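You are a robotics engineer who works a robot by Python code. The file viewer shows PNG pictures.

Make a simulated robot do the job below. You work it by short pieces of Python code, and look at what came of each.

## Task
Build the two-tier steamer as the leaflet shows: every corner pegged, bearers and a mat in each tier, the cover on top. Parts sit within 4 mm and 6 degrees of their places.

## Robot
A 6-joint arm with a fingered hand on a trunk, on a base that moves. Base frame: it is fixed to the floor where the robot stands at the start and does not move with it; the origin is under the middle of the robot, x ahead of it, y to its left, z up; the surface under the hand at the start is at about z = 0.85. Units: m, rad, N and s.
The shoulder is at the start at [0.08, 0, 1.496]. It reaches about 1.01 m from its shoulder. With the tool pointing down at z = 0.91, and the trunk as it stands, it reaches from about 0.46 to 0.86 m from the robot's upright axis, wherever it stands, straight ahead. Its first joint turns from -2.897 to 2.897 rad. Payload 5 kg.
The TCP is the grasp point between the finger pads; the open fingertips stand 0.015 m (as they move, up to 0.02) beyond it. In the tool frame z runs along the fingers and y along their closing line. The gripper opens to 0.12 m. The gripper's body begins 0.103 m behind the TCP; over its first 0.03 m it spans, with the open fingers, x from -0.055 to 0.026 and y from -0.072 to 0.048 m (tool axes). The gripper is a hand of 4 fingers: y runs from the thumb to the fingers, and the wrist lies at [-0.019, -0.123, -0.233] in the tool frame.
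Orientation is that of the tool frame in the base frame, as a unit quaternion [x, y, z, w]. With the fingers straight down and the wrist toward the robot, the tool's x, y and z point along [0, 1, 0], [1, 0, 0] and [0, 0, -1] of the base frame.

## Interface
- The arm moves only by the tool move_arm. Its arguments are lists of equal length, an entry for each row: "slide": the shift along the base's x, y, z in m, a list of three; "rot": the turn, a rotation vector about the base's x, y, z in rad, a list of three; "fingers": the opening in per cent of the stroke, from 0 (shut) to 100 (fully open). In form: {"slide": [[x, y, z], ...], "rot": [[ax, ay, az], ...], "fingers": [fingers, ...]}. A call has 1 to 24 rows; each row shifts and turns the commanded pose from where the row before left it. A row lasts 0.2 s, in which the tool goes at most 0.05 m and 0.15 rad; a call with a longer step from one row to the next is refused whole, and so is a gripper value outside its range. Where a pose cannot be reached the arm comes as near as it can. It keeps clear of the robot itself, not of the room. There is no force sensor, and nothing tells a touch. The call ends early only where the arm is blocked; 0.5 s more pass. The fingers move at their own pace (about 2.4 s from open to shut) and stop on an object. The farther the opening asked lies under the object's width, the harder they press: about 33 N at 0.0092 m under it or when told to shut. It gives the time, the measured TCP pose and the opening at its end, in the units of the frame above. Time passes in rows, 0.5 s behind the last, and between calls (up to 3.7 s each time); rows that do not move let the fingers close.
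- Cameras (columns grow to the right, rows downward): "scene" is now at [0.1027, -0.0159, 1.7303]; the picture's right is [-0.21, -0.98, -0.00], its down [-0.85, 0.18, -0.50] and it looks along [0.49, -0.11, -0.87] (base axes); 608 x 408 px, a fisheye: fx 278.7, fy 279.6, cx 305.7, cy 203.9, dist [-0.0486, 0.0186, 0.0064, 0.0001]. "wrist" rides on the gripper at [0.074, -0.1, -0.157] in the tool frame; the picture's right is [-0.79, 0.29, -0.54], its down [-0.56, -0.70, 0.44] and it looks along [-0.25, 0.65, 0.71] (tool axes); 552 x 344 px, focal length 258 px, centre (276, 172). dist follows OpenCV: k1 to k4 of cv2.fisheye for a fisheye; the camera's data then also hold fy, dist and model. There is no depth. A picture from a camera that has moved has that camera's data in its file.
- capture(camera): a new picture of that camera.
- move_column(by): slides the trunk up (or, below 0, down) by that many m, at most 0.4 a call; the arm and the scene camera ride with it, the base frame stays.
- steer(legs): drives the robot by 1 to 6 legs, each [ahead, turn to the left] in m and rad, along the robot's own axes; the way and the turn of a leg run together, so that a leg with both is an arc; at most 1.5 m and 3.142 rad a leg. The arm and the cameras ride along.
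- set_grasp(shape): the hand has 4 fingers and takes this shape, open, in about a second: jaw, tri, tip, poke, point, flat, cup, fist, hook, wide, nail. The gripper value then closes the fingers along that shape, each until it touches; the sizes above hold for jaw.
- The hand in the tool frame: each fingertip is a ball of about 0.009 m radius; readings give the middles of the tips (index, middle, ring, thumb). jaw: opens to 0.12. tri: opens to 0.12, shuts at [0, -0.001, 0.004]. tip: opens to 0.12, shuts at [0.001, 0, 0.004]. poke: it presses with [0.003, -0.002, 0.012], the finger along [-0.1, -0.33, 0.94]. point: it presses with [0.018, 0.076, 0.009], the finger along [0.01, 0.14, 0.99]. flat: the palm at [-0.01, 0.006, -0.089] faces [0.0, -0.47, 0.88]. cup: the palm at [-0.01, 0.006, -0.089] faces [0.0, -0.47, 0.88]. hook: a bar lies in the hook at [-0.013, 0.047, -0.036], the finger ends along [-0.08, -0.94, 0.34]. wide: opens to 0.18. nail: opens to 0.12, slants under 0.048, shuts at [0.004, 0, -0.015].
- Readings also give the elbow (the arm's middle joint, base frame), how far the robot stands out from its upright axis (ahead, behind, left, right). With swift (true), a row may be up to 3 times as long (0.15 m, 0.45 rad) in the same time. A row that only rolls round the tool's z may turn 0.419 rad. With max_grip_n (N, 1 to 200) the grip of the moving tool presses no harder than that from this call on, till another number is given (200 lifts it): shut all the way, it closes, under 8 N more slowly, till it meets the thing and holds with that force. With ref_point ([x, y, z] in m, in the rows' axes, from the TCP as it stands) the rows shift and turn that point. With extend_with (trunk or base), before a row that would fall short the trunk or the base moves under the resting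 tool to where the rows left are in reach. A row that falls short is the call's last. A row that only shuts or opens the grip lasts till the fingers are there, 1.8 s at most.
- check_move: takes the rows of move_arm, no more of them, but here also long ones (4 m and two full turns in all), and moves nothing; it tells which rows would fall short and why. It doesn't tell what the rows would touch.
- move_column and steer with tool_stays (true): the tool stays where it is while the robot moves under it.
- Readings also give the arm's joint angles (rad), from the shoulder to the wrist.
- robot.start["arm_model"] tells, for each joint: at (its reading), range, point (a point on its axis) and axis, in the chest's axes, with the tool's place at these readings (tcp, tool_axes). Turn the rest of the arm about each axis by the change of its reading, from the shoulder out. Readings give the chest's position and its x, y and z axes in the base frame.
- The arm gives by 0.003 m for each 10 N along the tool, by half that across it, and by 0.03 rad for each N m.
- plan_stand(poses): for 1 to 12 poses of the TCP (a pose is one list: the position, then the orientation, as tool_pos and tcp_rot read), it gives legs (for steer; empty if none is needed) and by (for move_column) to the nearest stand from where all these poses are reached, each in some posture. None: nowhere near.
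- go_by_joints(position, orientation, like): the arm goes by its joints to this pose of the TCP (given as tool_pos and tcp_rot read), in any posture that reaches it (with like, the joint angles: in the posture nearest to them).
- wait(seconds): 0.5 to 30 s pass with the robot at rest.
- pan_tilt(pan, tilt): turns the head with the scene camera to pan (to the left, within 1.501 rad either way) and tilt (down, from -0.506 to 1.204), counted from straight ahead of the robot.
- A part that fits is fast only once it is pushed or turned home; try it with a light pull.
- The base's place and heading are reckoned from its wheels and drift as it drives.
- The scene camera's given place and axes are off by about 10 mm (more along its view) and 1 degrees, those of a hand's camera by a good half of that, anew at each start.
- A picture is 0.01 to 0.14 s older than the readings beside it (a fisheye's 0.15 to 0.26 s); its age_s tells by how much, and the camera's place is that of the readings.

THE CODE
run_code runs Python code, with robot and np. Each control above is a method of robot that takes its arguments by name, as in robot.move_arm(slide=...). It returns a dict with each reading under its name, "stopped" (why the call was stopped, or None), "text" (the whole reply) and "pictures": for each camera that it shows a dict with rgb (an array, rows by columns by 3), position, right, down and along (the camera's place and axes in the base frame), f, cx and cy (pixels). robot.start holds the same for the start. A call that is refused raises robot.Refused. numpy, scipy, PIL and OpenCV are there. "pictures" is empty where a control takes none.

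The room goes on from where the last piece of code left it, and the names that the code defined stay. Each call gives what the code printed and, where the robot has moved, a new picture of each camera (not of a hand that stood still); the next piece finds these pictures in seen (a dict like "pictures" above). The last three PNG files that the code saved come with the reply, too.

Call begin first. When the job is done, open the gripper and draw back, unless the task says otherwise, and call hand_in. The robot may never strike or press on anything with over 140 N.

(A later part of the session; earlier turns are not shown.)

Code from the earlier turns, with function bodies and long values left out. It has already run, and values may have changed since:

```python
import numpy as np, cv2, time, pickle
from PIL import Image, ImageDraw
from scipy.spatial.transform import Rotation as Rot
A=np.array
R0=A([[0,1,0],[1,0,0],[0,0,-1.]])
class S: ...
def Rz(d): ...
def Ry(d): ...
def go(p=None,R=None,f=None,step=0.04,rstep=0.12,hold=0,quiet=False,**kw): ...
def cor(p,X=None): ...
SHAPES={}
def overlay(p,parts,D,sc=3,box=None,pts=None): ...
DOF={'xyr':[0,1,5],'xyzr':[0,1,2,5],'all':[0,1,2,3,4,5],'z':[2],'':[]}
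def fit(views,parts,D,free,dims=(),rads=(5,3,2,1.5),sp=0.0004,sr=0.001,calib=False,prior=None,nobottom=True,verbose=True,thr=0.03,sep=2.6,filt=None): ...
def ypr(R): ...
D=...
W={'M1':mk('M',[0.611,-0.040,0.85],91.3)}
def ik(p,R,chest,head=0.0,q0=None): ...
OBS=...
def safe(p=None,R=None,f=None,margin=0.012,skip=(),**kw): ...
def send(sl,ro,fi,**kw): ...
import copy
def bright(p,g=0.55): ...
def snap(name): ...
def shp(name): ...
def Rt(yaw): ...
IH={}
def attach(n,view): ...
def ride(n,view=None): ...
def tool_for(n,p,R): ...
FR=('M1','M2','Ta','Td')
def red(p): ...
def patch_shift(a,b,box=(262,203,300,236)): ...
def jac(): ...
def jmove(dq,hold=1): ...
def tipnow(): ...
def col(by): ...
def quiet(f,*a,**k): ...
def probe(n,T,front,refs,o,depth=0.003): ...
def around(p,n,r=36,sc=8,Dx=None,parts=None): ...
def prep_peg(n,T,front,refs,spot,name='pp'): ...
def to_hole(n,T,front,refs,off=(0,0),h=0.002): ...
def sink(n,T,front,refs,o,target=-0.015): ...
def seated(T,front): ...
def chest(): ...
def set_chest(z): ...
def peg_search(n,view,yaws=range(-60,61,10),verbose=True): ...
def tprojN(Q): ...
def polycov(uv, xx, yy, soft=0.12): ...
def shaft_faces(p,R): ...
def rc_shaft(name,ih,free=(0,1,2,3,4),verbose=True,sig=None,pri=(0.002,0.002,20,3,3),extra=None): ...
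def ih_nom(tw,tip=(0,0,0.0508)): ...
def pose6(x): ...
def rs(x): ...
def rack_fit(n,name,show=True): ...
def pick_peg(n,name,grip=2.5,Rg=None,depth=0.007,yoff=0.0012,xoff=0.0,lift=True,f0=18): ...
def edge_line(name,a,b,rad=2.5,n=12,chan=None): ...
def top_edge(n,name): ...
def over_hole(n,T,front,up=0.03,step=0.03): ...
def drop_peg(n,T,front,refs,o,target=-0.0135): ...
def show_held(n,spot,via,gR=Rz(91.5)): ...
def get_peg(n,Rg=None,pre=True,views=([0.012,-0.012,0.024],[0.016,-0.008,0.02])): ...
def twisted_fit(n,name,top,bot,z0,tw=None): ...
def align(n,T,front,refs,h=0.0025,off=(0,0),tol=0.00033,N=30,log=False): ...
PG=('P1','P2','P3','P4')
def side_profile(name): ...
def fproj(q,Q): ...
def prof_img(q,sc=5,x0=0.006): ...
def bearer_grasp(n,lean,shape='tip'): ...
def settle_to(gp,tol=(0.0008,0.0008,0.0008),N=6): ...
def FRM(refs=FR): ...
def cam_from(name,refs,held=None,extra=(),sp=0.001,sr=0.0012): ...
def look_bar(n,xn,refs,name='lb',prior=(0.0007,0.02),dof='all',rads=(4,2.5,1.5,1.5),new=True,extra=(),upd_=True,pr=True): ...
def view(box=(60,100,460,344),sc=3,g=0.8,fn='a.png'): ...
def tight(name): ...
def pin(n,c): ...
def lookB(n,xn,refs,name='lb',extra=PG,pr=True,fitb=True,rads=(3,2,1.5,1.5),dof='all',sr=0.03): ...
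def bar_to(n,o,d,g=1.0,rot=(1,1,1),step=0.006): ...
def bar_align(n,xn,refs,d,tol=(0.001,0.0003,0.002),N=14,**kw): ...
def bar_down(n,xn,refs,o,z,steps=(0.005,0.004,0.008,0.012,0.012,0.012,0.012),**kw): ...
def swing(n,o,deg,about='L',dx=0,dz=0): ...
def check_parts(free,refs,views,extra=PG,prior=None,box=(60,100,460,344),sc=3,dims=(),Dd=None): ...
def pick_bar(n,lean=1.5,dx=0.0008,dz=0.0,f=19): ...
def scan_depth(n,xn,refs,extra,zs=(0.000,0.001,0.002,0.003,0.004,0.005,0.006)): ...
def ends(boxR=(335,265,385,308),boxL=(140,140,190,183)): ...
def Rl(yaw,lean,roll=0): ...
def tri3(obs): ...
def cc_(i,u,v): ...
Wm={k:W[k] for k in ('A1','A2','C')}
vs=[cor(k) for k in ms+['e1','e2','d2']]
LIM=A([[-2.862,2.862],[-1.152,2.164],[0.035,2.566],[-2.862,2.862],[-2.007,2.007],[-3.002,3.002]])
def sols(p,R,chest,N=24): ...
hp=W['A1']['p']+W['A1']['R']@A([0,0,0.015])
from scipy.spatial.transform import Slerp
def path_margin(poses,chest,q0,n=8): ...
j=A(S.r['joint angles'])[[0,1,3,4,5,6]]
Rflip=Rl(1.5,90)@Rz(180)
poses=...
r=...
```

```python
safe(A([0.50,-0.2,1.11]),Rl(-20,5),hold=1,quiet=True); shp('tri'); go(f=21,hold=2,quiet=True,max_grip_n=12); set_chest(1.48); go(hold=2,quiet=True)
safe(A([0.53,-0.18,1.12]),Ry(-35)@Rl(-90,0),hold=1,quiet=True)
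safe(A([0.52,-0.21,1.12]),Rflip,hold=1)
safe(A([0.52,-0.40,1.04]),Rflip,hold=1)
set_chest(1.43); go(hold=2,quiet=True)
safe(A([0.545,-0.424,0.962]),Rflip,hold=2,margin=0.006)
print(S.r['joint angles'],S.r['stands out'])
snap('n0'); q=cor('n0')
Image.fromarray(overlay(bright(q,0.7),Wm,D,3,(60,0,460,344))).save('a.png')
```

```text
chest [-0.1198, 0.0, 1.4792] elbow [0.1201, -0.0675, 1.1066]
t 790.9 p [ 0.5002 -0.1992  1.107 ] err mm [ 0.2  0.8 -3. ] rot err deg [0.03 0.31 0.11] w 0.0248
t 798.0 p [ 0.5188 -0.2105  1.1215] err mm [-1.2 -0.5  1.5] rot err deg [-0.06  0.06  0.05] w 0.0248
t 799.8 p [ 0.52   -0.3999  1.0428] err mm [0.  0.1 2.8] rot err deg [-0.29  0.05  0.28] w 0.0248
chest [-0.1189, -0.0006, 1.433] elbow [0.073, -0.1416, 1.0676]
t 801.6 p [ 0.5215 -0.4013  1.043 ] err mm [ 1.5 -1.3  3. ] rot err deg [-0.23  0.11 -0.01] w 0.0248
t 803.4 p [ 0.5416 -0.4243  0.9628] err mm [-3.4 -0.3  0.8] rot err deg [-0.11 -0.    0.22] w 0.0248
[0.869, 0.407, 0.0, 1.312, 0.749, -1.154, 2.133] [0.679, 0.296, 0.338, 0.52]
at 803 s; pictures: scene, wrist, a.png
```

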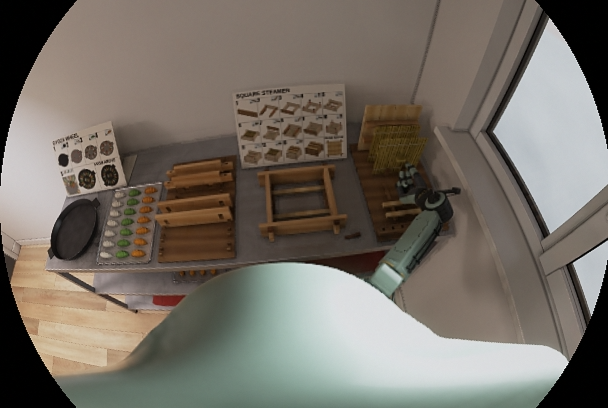

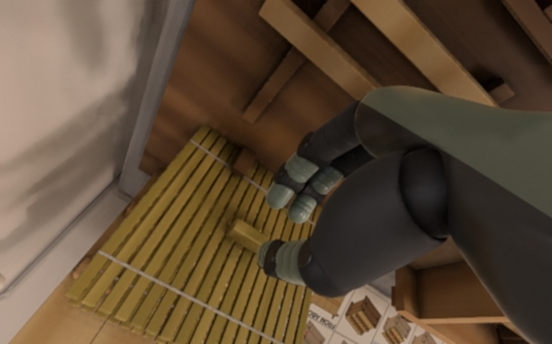

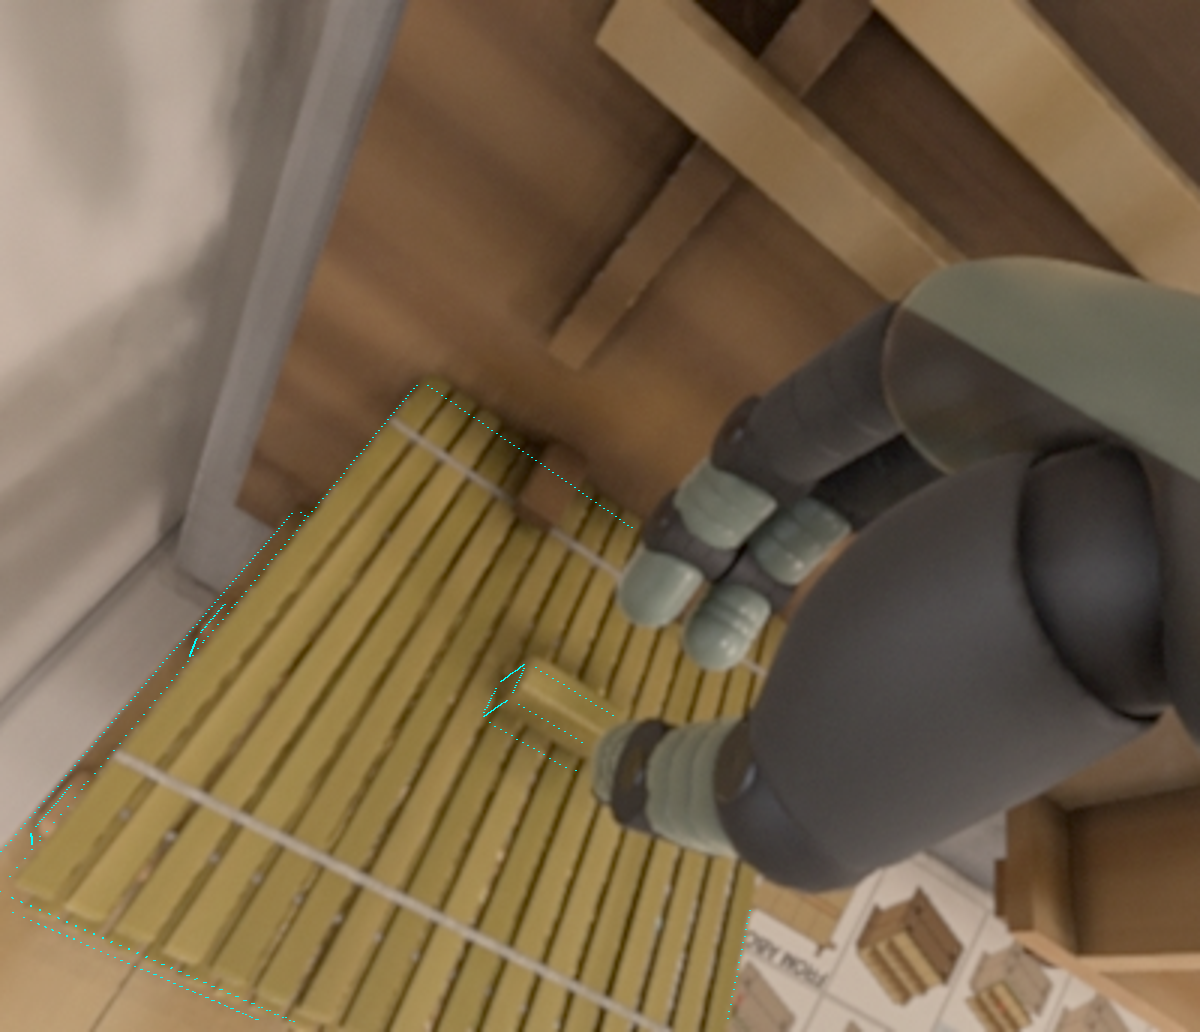

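```python
D.update(Aa=0.189,Ab=0.188,Ahl=0.035,Ahw=0.012,Ahh=0.022)
vs2=[cor('n0')]
for i,p in enumerate([[0.555,-0.395,0.985],[0.565,-0.40,0.96]]):
    safe(A(p),Rflip,hold=2,quiet=True,margin=0.004,skip=('mat1',)); snap('n%d'%(i+1)); vs2.append(cor('n%d'%(i+1)))
Wn={k:copy.deepcopy(W[k]) for k in ('A1',)}
DOF['xyz']=[0,1,2]
ps=fit(vs2,Wn,D,{'A1':'all'},rads=(5,3,2,1.5,1.5),sp=0.0004,sr=0.0008,nobottom=False,prior={'A1':(0.004,0.008)},sep=3.5)
print(np.round((Wn['A1']['p']-W['A1']['p'])*1e3,1))
Image.fromarray(np.vstack([overlay(bright(p,0.7),Wn,D,3,(20,100,400,344)) for p in ps[1:]])).save('a.png')
```

```text
fit: n 453 med|e| 0.37 px inl 0.71
   A1 p [ 617.5 -422.4  955.6] ypr [ 92.09   0.02 -90.14] sd [0.4 0.3 0.3] [0.12 0.2  0.24] n 453
[-3.   1.3 -0.9]
at 805 s; pictures: scene, wrist, a.png
```

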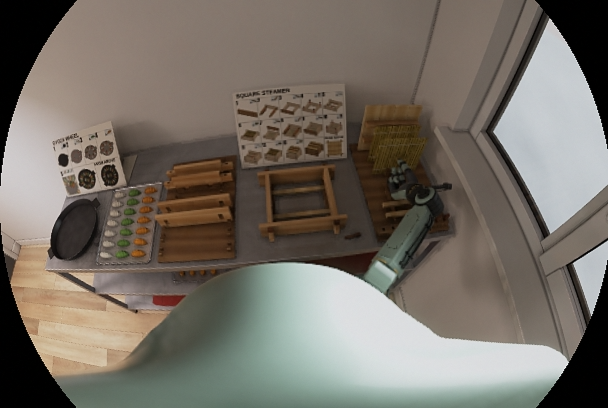

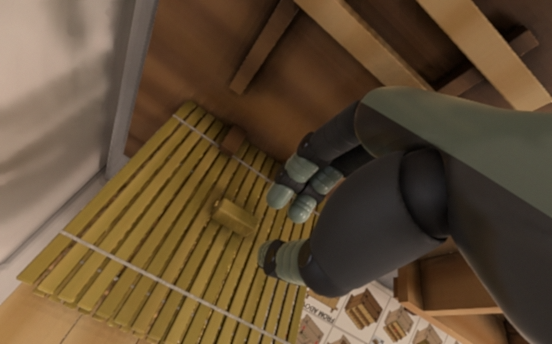

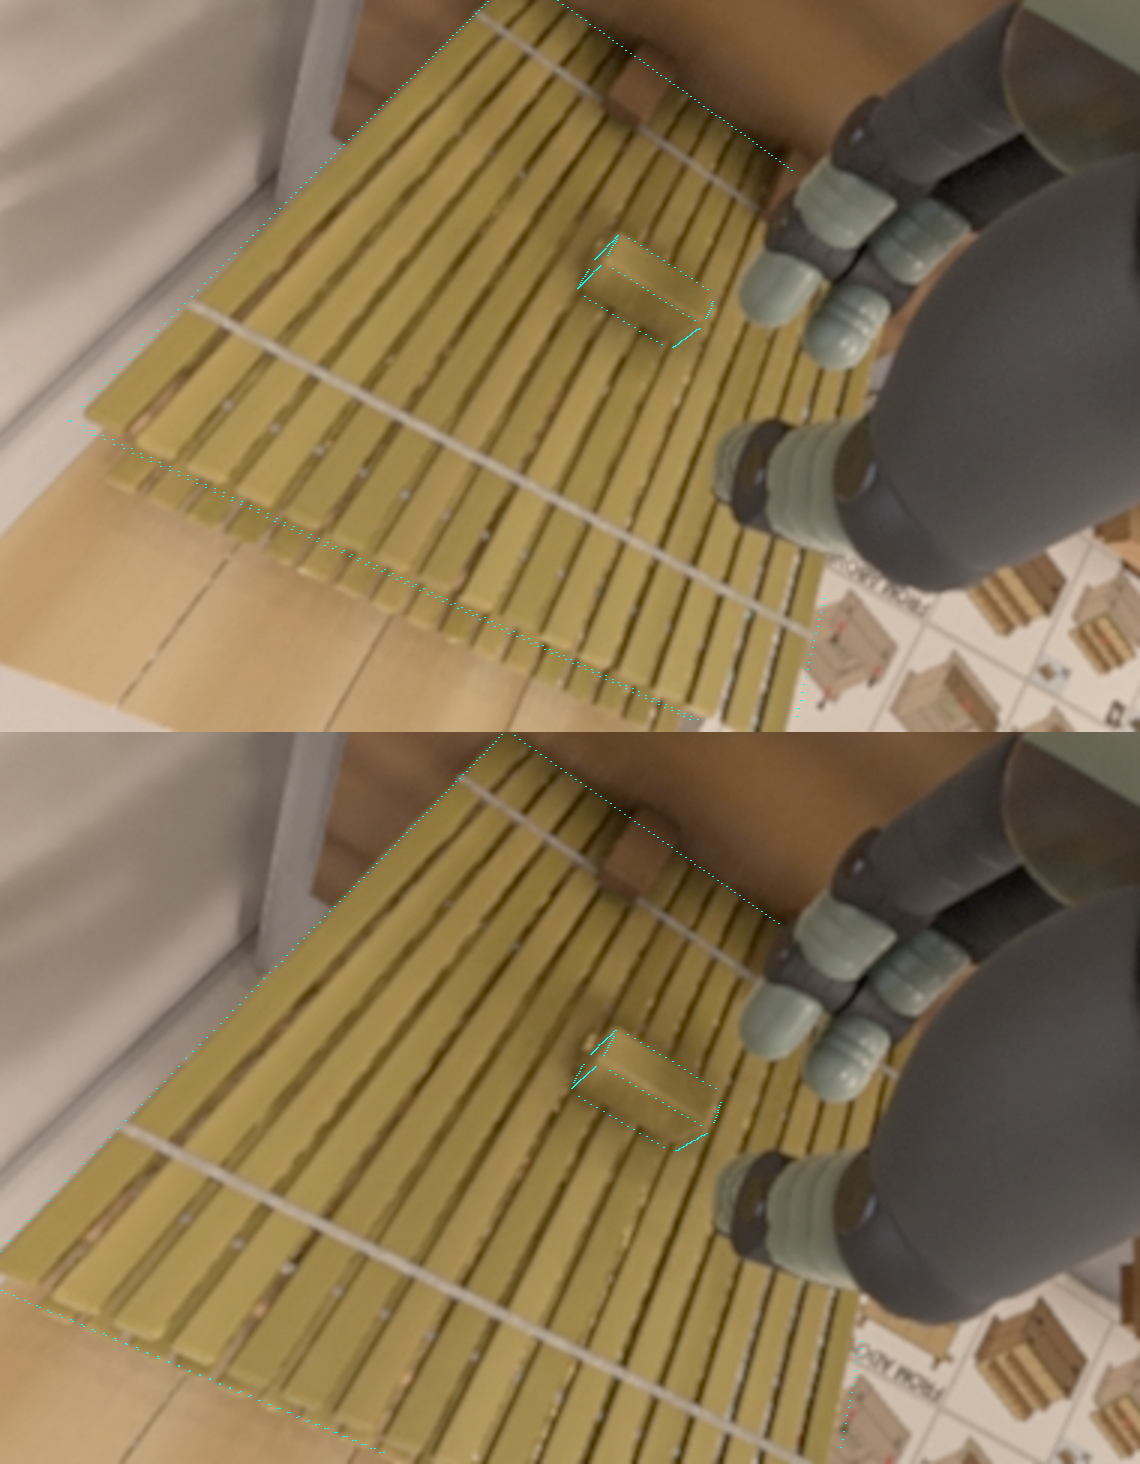

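```python
D.update(At=0.003)
allv=vs+vs2
for it in range(2):
    ps=fit(allv,Wm,D,{k:'all' for k in Wm},dims=('Aa','Ab','Ahl','Ahw','Ahh'),rads=(3,2,1.5,1.5),sp=0.001,sr=0.001,nobottom=True,prior={k:(0.003,0.02) for k in Wm},sep=2.6,verbose=(it==1))
print(np.round(fit.dv[:,:3]*1e3,1))
Image.fromarray(np.vstack([overlay(bright(p,0.7),Wm,D,3,(20,100,400,344)) for p in ps[-2:]])).save('a.png')
```

```text
fit: n 3702 med|e| 0.29 px inl 0.74
   A1 p [ 618.9 -423.2  956.8] ypr [ 92.21  -0.07 -89.69] sd [0.4 0.3 0.4] [0.07 0.12 0.1 ] n 1591
   A2 p [ 684.4 -421.3  955.7] ypr [ 91.12  -0.2  -88.92] sd [0.4 0.4 0.4] [0.11 0.14 0.11] n 505
   C p [ 757.2 -418.6  978.3] ypr [ 92.29  -0.07 -91.17] sd [0.4 0.3 0.4] [0.05 0.08 0.08] n 1606
   Aa=187.8(0.2) Ab=186.2(0.4) Ahl=34.7(0.2) Ahw=12.8(0.2) Ahh=22.1(0.2)
[[-0.8  0.9  0. ]
 [ 0.9  0.  -1.3]
 [-0.8 -1.1  0.4]
 [-0.5 -0.3 -0.8]
 [-0.6 -0.1 -0.6]
 [-0.6 -0.2 -0. ]
 [ 0.1  0.8  0.3]
 [ 0.9  0.4  0.5]
 [ 1.  -1.1  1. ]
 [ 0.5  0.9  0.4]]
at 805 s; pictures: a.png
```

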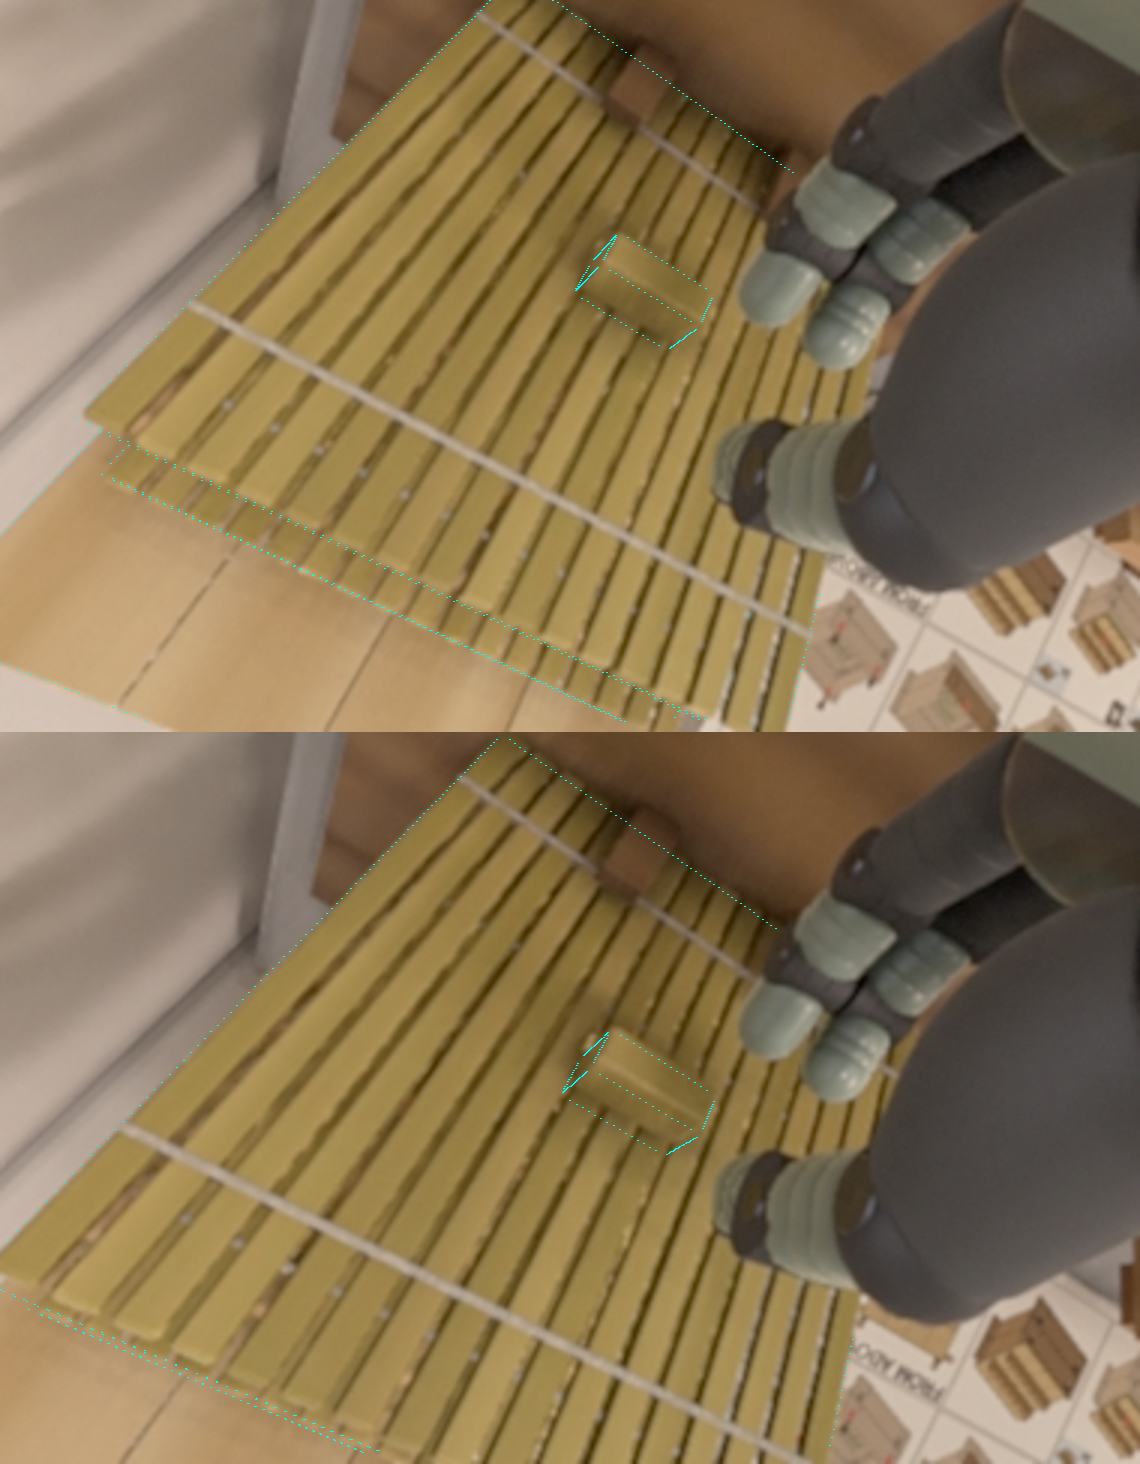

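```python
D.update(Aa=0.1875,Ab=0.187,Ahl=0.035,Ahw=0.0125,Ahh=0.022)
def mat_grasp(n,lean=2.0):
    b=W[n]; R=b['R']@Rz(90)@Ry(-lean)@R0
    return b['p']+b['R']@A([0,0,D['At']+0.0128])-R@A([0,-0.0005,0.0042])-A([0.0008,0,0.0006]),R
gp,gR=mat_grasp('A1'); print(gp,np.round(gR,3))
go(gp+[-0.022,0,0],gR,step=0.01,hold=2,quiet=True); settle_to(gp+[-0.022,0,0],tol=(0.002,0.001,0.0008))
go(S.cp+[0.012,0,0],step=0.004,hold=1,quiet=True); go(S.cp+[0.008,0,0],step=0.003,hold=2,quiet=True); settle_to(gp)
snap('n3')
go(f=0,max_grip_n=12,hold=4); print(S.ft[[0,1,3]]); snap('n4'); attach('A1','n4')
col(0.008); snap('n5'); print(S.w); col(0.04); snap('n6'); print(S.w,S.ft[[0,1,3]]); ride('A1','n6')
Image.fromarray(np.vstack([overlay(bright(cor('n3'),0.7),{},D,3,(20,100,400,344)),overlay(bright(cor('n6'),0.7),Wm,D,3,(20,100,400,344))])).save('a.png')
```

```text
[ 0.5981 -0.424   0.956 ] [[ 0.038 -0.04   0.998]
 [-0.999 -0.     0.039]
 [-0.001 -0.999 -0.04 ]]
   at [ 0.2 -0.8  0.7] 0
   at [ 0.2  0.1 -0.5] 2
t 811.9 p [ 0.5985 -0.4235  0.9549] err mm [-0.8  1.4 -1.9] rot err deg [ 0.2   0.1  -0.03] w 0.008
[[ 0.0111  0.0134  0.0053]
 [-0.0118  0.0131  0.005 ]
 [-0.0003 -0.0132  0.0031]]
0.008
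0.008 [[ 0.0101  0.0132  0.0037]
 [-0.0118  0.0131  0.005 ]
 [-0.0003 -0.0132  0.0031]]
at 814 s; pictures: scene, wrist, a.png
```

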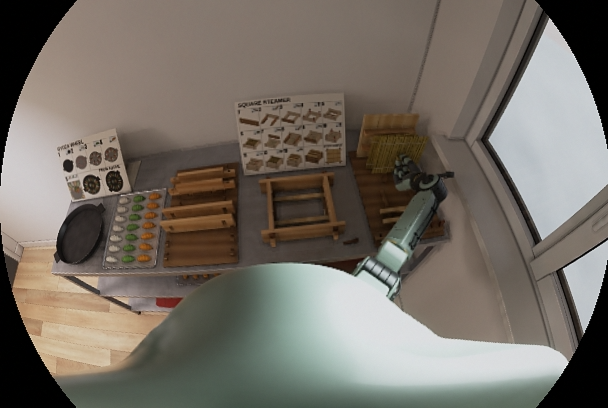

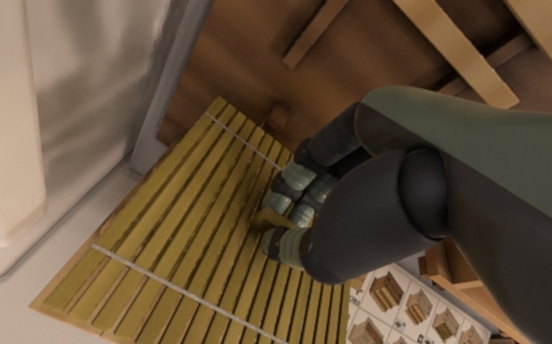

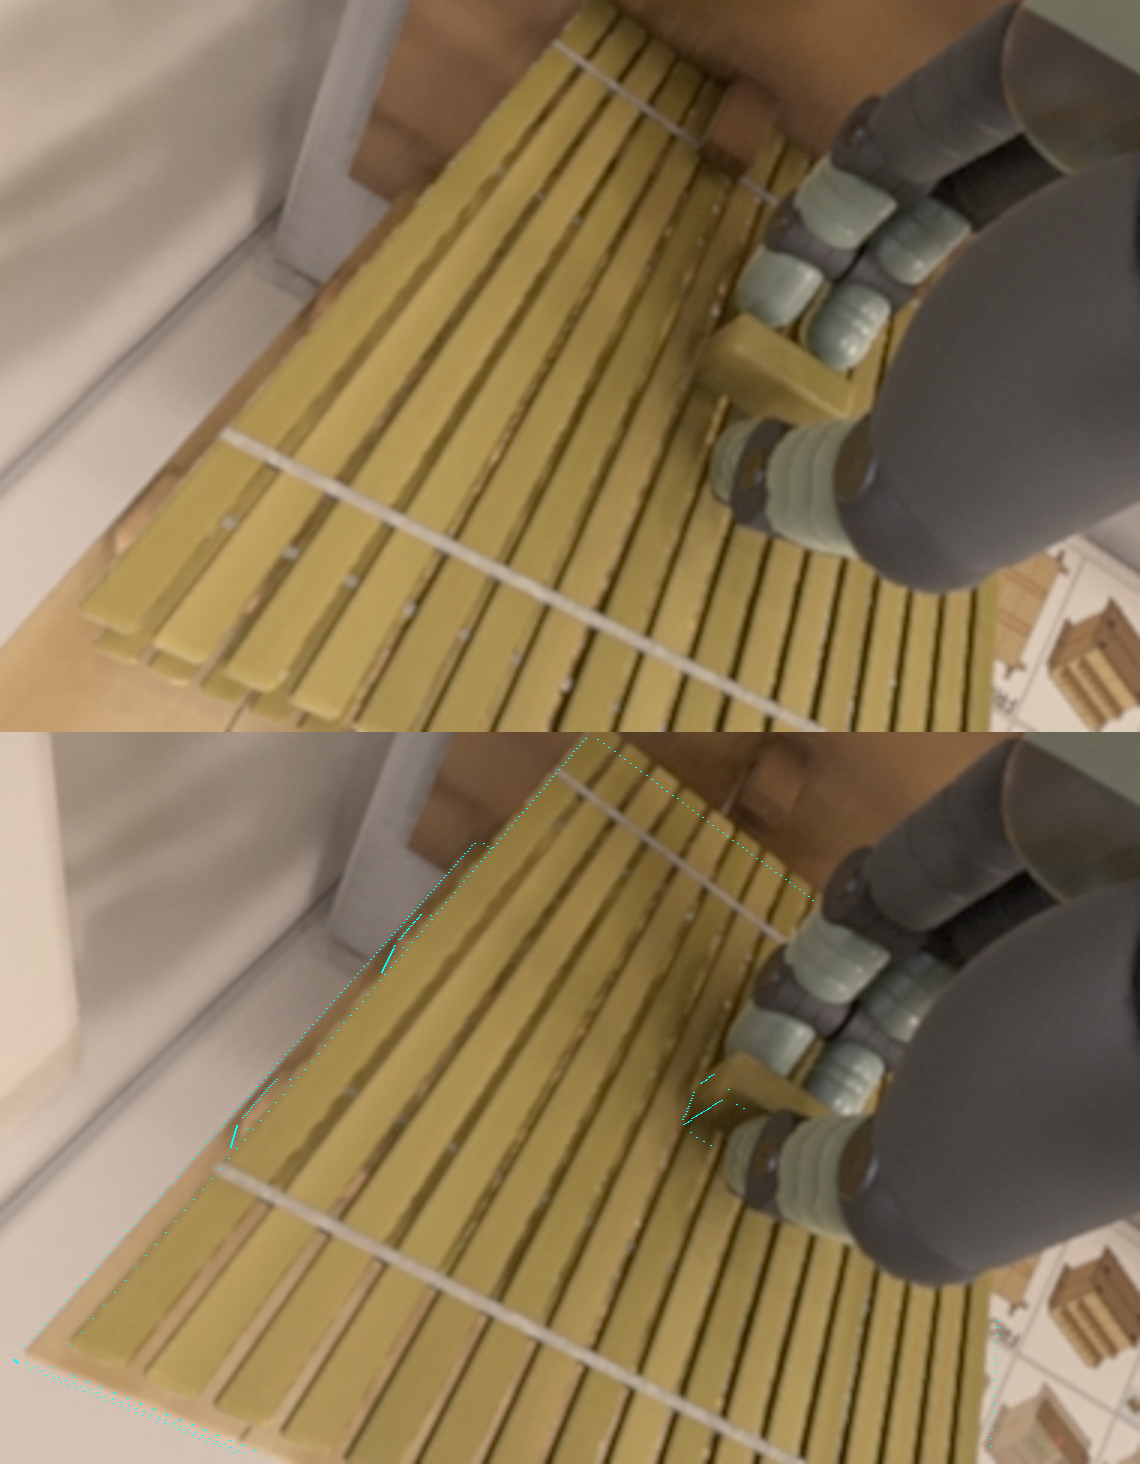

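```python
print(None if S.held is None else (np.round(S.held.min(0),3),np.round(S.held.max(0),3)))
OBS.pop('mat1'); OBS['studs1']=A([[0.595,-0.48,0.85],[0.645,-0.37,0.895]]); OBS['mat2']=A([[0.655,-0.518,0.85],[0.692,-0.325,1.052]]); OBS['cover']=A([[0.715,-0.538,0.85],[0.765,-0.30,1.097]])
safe(S.cp+[-0.03,0.01,0.025],step=0.01,margin=0.006,quiet=True)
safe(A([0.53,-0.33,1.09]),Rflip,step=0.02,margin=0.008,quiet=True)
safe(A([0.52,-0.21,1.12]),Rflip,step=0.025,hold=1,quiet=True)
safe(A([0.53,-0.16,1.12]),Ry(-35)@Rl(-90,0),step=0.02,rstep=0.08,hold=1,quiet=True)
safe(A([0.52,-0.08,1.08]),Rl(-20,5),step=0.02,rstep=0.08,hold=1,quiet=True)
safe(A([0.51,-0.044,1.02]),Rl(1.5,2),step=0.02,rstep=0.08,hold=2)
snap('n7'); ride('A1','n7'); print(S.ft[[0,1,3]],ypr(W['A1']['R']))
Image.fromarray(overlay(bright(cor('n7'),0.7),{k:W[k] for k in FR+PG+('A1',)},D,3,(0,40,460,344))).save('a.png')
```

```text
None
t 828.9 p [ 0.5081 -0.043   1.0194] err mm [-1.9  1.  -0.6] rot err deg [ 0.14 -0.27 -0.2 ] w 0.007
[[ 0.0111  0.0113  0.004 ]
 [-0.01    0.0123  0.0049]
 [ 0.     -0.015   0.0029]] [-88.4783   0.2802   0.0768]
at 829 s; pictures: scene, wrist, a.png
```

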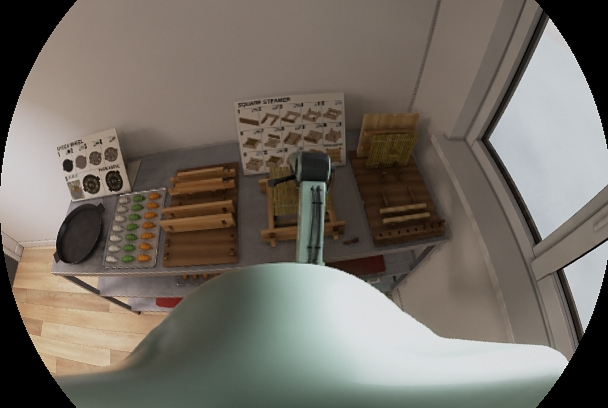

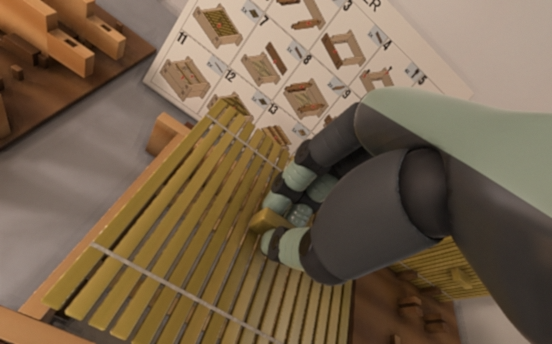

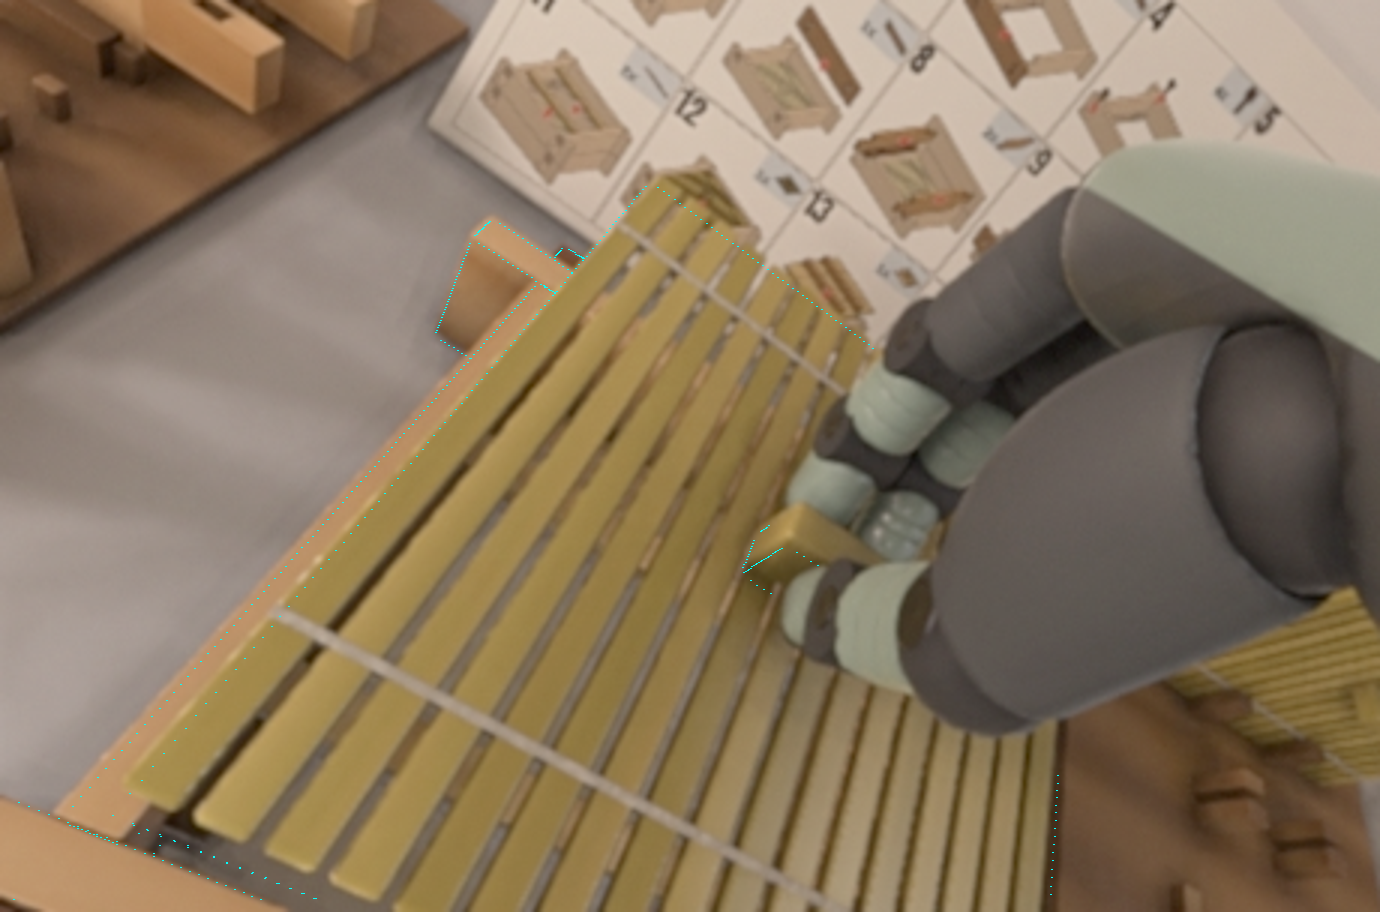

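```python
SHAPES['Af']=lambda D:([A([[-D['Aa']/2,-D['Ab']/2,D['At']-0.0001],[D['Aa']/2,D['Ab']/2,D['At']]]),A([[-D['Ahl']/2,-D['Ahw']/2,D['At']],[D['Ahl']/2,D['Ahw']/2,D['At']+D['Ahh']]])],[])
def lookA(n,refs,name='la',extra=(),prior=(0.001,0.015),fitb=True,rads=(4,2.5,1.5,1.5),new=True,z0=0.022,pr=True):
    if new: snap(name); tight(name)
    q,Wr=cam_from(name,refs,n,extra); k=0
    if fitb:
        q=dict(fit([q],Wr,D,{n:'all'},rads=rads,sp=1e-6,sr=1e-6,nobottom=True,prior={n:prior},verbose=False,sep=0.0)[0]); k=len(fit.e)
        IH[n]=(S.tR.T@(W[n]['p']-S.tp),S.tR.T@W[n]['R'])
    c,Rm=FRM(refs); d=Rm.T@(W[n]['p']-c)-[0,0,z0]; Rr=Rm.T@W[n]['R']; sg=1 if Rr[1,0]>0 else -1; rv=np.degrees(Rot.from_matrix(Rr@Rz(-90*sg)).as_rotvec())
    if pr: print('  ',name,'med %.2f/%.2f'%(q['med'],np.median(abs(fit.e))),k,'d',np.round(d*1e3,2),'rot xyz',np.round(rv,2),'in hand',np.round(IH[n][0]*1e3,1),'w',S.w)
    S.pv=q; S.Wr=Wr; return dict(d=d,a=rv,Rm=Rm,sg=sg)
def mat_to(n,o,d,g=1.0,rot=(1,1,1),step=0.008):
    dR=Rot.from_rotvec(o['Rm']@(-np.radians(o['a'])*A(rot))).as_matrix(); c=W[n]['p']; mv=g*(o['Rm']@(A(d)-o['d']))
    go(S.cp+c+mv+dR@(S.tp-c)-S.tp,dR@S.cR,step=step,rstep=0.02,hold=2,quiet=True)
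c,Rm=FRM()
tp,tR=tool_for('A1',c+[0,0,0.088],Rm@Rz(-90)); safe(tp,tR,step=0.015,hold=2,quiet=True)
o=lookA('A1',FR,extra=PG); view((20,60,400,344))
```

```text
la med 0.48/0.23 139 d [-2.21  1.87 64.9 ] rot xyz [-0.05 -0.86 -0.5 ] in hand [ 0.9 -1.4 18.4] w 0.0071
at 830 s; pictures: scene, wrist, a.png
```

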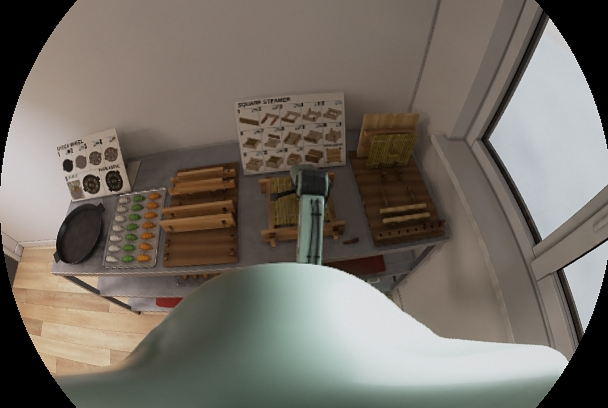

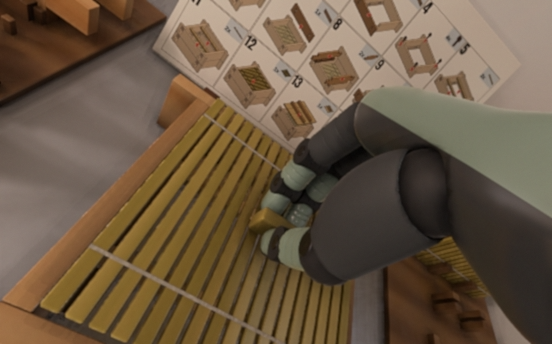

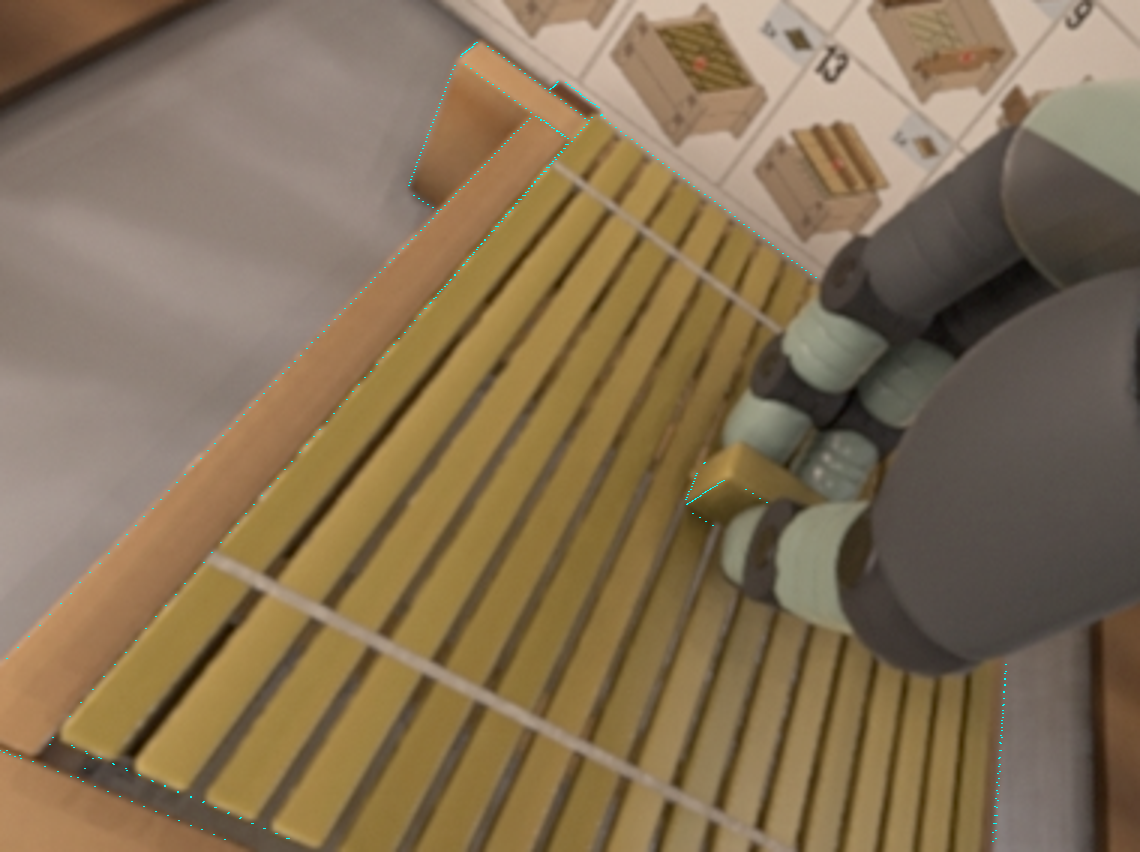

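```python
mat_to('A1',o,[0,0,0.054]); o=lookA('A1',FR,extra=PG)
mat_to('A1',o,[0,0,0.052],g=0.7,rot=(0.5,0.5,0.8)); o=lookA('A1',FR,extra=PG)
view((20,60,400,344),fn='b.png')
def mat_down(n,refs,o,z,extra,steps=(0.005,0.005,0.012,0.014,0.012,0.006,0.004)):
    for s in steps:
        if o['d'][2]<z+0.0008: break
        ih=IH[n][1].copy(); col(-min(s,o['d'][2]-z)); o=lookA(n,refs,extra=extra)
        if np.degrees(Rot.from_matrix(IH[n][1]@ih.T).magnitude())>1.5 or np.abs(o['d'][:2]).max()>0.003: print('   STOP'); break
    return o
if np.abs(o['d'][:2]).max()<0.0015: o=mat_down('A1',FR,o,0.004,PG)
view((0,40,420,344))
```

```text
la med 0.17/0.28 131 d [ 1.04 -0.94 54.32] rot xyz [0.2  0.5  0.09] in hand [ 1.1 -1.3 18.3] w 0.0071
   la med 0.17/0.21 133 d [-0.6  -0.31 51.84] rot xyz [ 0.9   0.75 -0.48] in hand [ 0.9 -1.2 19.1] w 0.0074
   la med 0.23/0.17 136 d [-0.57 -0.6  46.24] rot xyz [ 1.59  0.06 -1.29] in hand [ 0.7 -0.9 19.4] w 0.0075
   la med 0.18/0.12 139 d [-0.14 -0.92 40.25] rot xyz [ 1.24  0.59 -1.26] in hand [ 0.4 -0.4 20.5] w 0.0075
   la med 0.24/0.27 137 d [-0.02 -1.1  28.1 ] rot xyz [ 1.45  0.81 -1.44] in hand [ 0.3 -0.4 20.6] w 0.0075
   la med 0.34/0.22 132 d [-0.35 -0.99 14.67] rot xyz [ 1.66  1.16 -1.81] in hand [ 0.4 -0.6 20.2] w 0.0074
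   la med 0.25/0.25 127 d [-0.62 -1.    4.31] rot xyz [ 1.82  1.29 -1.87] in hand [ 0.4 -0.8 19.9] w 0.0074
at 836 s; pictures: scene, wrist, b.png, a.png
```

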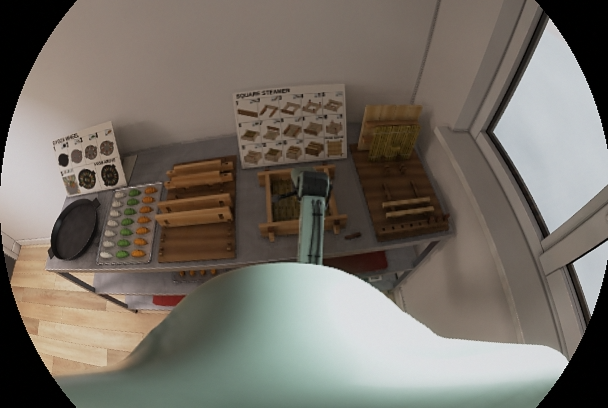

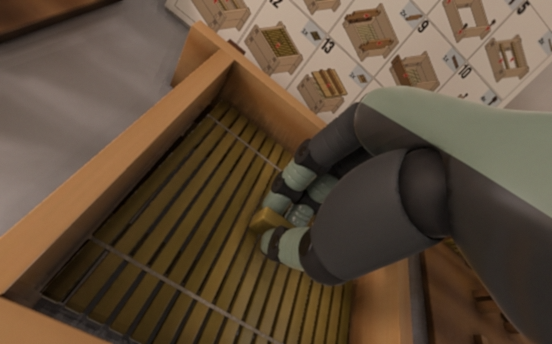

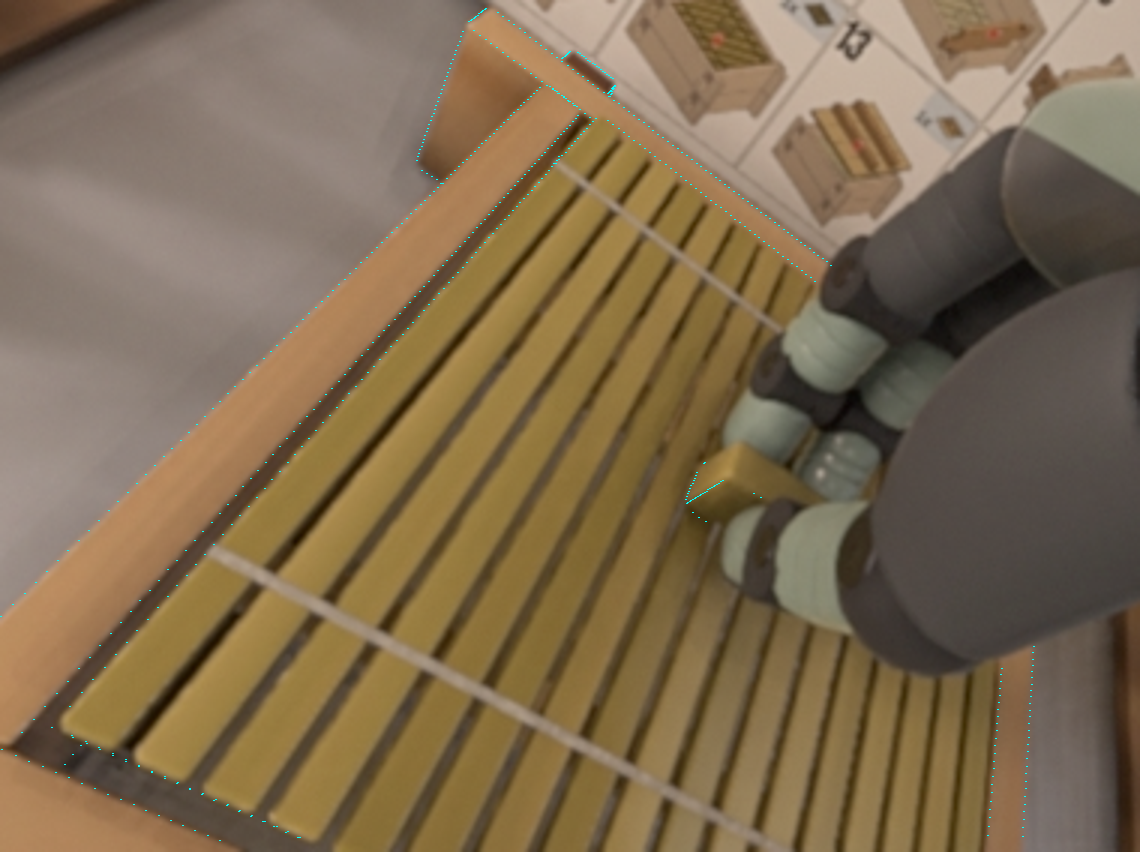

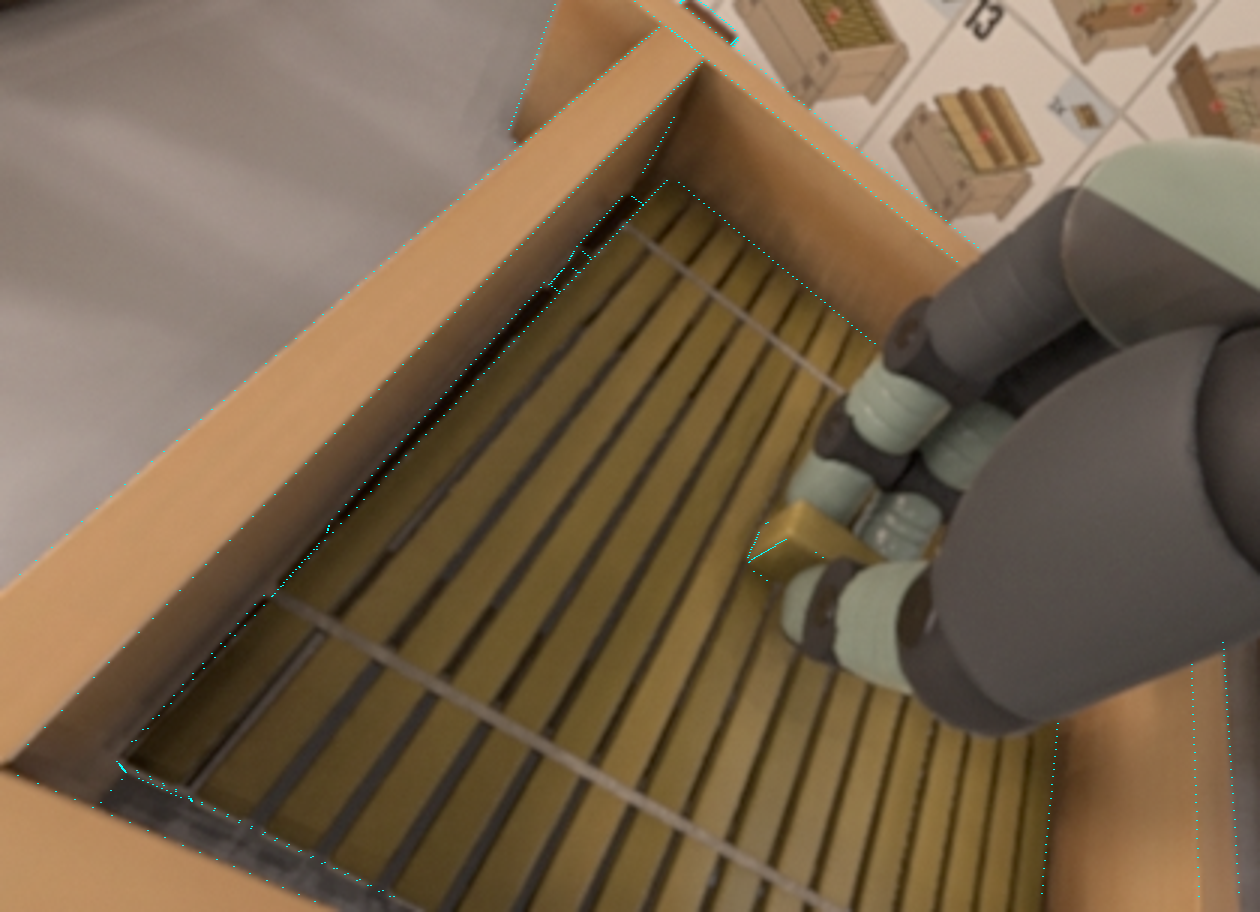

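```python
mat_to('A1',o,[0,0,0.0035],g=0.8,rot=(0.8,0.8,1.0),step=0.002); o=lookA('A1',FR,extra=PG)
col(-(o['d'][2]+0.0008)); o=lookA('A1',FR,extra=PG)
if np.abs(o['d'][:2]).max()<0.002 and abs(o['a'][2])<1.2:
    send([[0,0,0]]*4,[[0,0,0]]*4,[20]*4); print(S.w)
    col(0.02); col(0.055); set_chest(1.50); go(hold=2,quiet=True)
    c,Rm=FRM(); W['A1']['p']=c+[0,0,0.022]; W['A1']['R']=Rm@Rz(-90)
    ps=check_parts({'A1':'all'},FR,[([0.50,-0.09,1.02],Rt(0)),([0.52,-0.13,1.02],Rt(-70)),([0.45,-0.11,1.02],Rt(-25))],box=(0,80,400,344),prior={'A1':(0.003,0.01)})
    print(Rm.T@(W['A1']['p']-c))
```

```text
la med 0.23/0.17 136 d [-0.32  0.38  3.38] rot xyz [ 0.5   0.48 -0.31] in hand [ 0.5 -0.7 19.8] w 0.0074
   la med 0.24/0.25 127 d [-0.42  0.45  1.88] rot xyz [ 0.75  0.39 -0.5 ] in hand [ 0.7 -1.  19.5] w 0.0075
0.024
Traceback (most recent call last):
  File "code166", line 7, in <module>
    ps=check_parts({'A1':'all'},FR,[([0.50,-0.09,1.02],Rt(0)),([0.52,-0.13,1.02],Rt(-70)),([0.45,-0.11,1.02],Rt(-25))],box=(0,80,400,344),prior={'A1':(0.003,0.01)})
  File "code144", line 7, in check_parts
    safe(A(p),R,hold=2,quiet=True,margin=0.006); snap('c%d'%i); vs.append(cor('c%d'%i))
    ~~~~^^^^^^^^^^^^^^^^^^^^^^^^^^^^^^^^^^^^^^^
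RuntimeError: move was stopped or is off
at 844 s; pictures: scene, wrist
```

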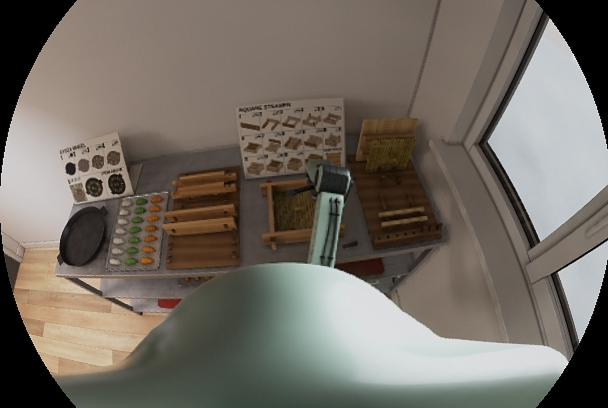

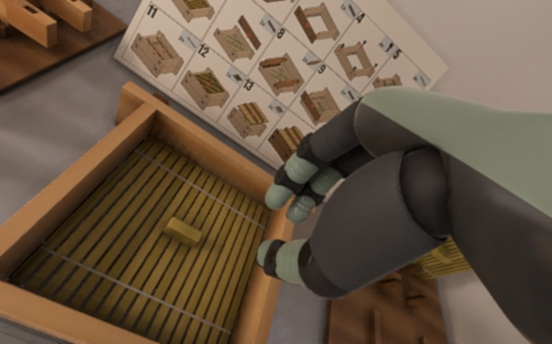

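```python
print(S.r['stopped'],np.round((S.p-S.cp)*1e3,1),S.r['chest position'])
go(hold=2)
_safe0=safe
def safe(p=None,R=None,f=None,margin=0.012,skip=(),**kw):
    try: return _safe0(p,R,f,margin,skip,**kw)
    except RuntimeError as e:
        if 'stopped or is off' in str(e) and S.r['stopped'] is None and np.linalg.norm(S.p-S.cp)<0.009 and np.degrees(Rot.from_matrix(S.R@S.cR.T).magnitude())<0.8:
            print('   (aim offset %s mm, no stop)'%np.round((S.p-S.cp)*1e3,1)); return S.r
        raise
ps=check_parts({'A1':'all'},FR,[([0.50,-0.09,1.02],Rt(0)),([0.52,-0.13,1.02],Rt(-70)),([0.45,-0.11,1.02],Rt(-25))],box=(0,80,400,344),prior={'A1':(0.003,0.01)})
print(Rm.T@(W['A1']['p']-c))
```

```text
None [-5.1  1.  -4. ] [-0.1204, 0.0002, 1.5016]
t 844.3 p [ 0.4952 -0.0888  1.0158] err mm [-4.8  1.2 -4.2] rot err deg [0.16 0.08 0.  ] w 0.0241
   (aim offset [-4.8  1.3 -4.2] mm, no stop)
fit: n 1685 med|e| 0.24 px inl 0.89
   M1 p [614.9 -40.8 850.7] ypr [91.59  0.    0.  ] sd [0. 0. 0.] [0. 0. 0.] n 531
   M2 p [405.4 -46.8 850.7] ypr [91.48  0.    0.  ] sd [0. 0. 0.] [0. 0. 0.] n 206
   Ta p [ 512.8 -148.8  850.7] ypr [1.57 0.   0.  ] sd [0. 0. 0.] [0. 0. 0.] n 356
   Td p [507.3  61.4 850.7] ypr [-178.49    0.      0.  ] sd [0. 0. 0.] [0. 0. 0.] n 264
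   A1 p [509.3 -42.8 873.9] ypr [-88.71   0.16   0.03] sd [0.2 0.1 0.3] [0.21 0.2  0.13] n 328
[-0.0007  0.0009  0.0232]
at 850 s; pictures: scene, wrist, a.png
```

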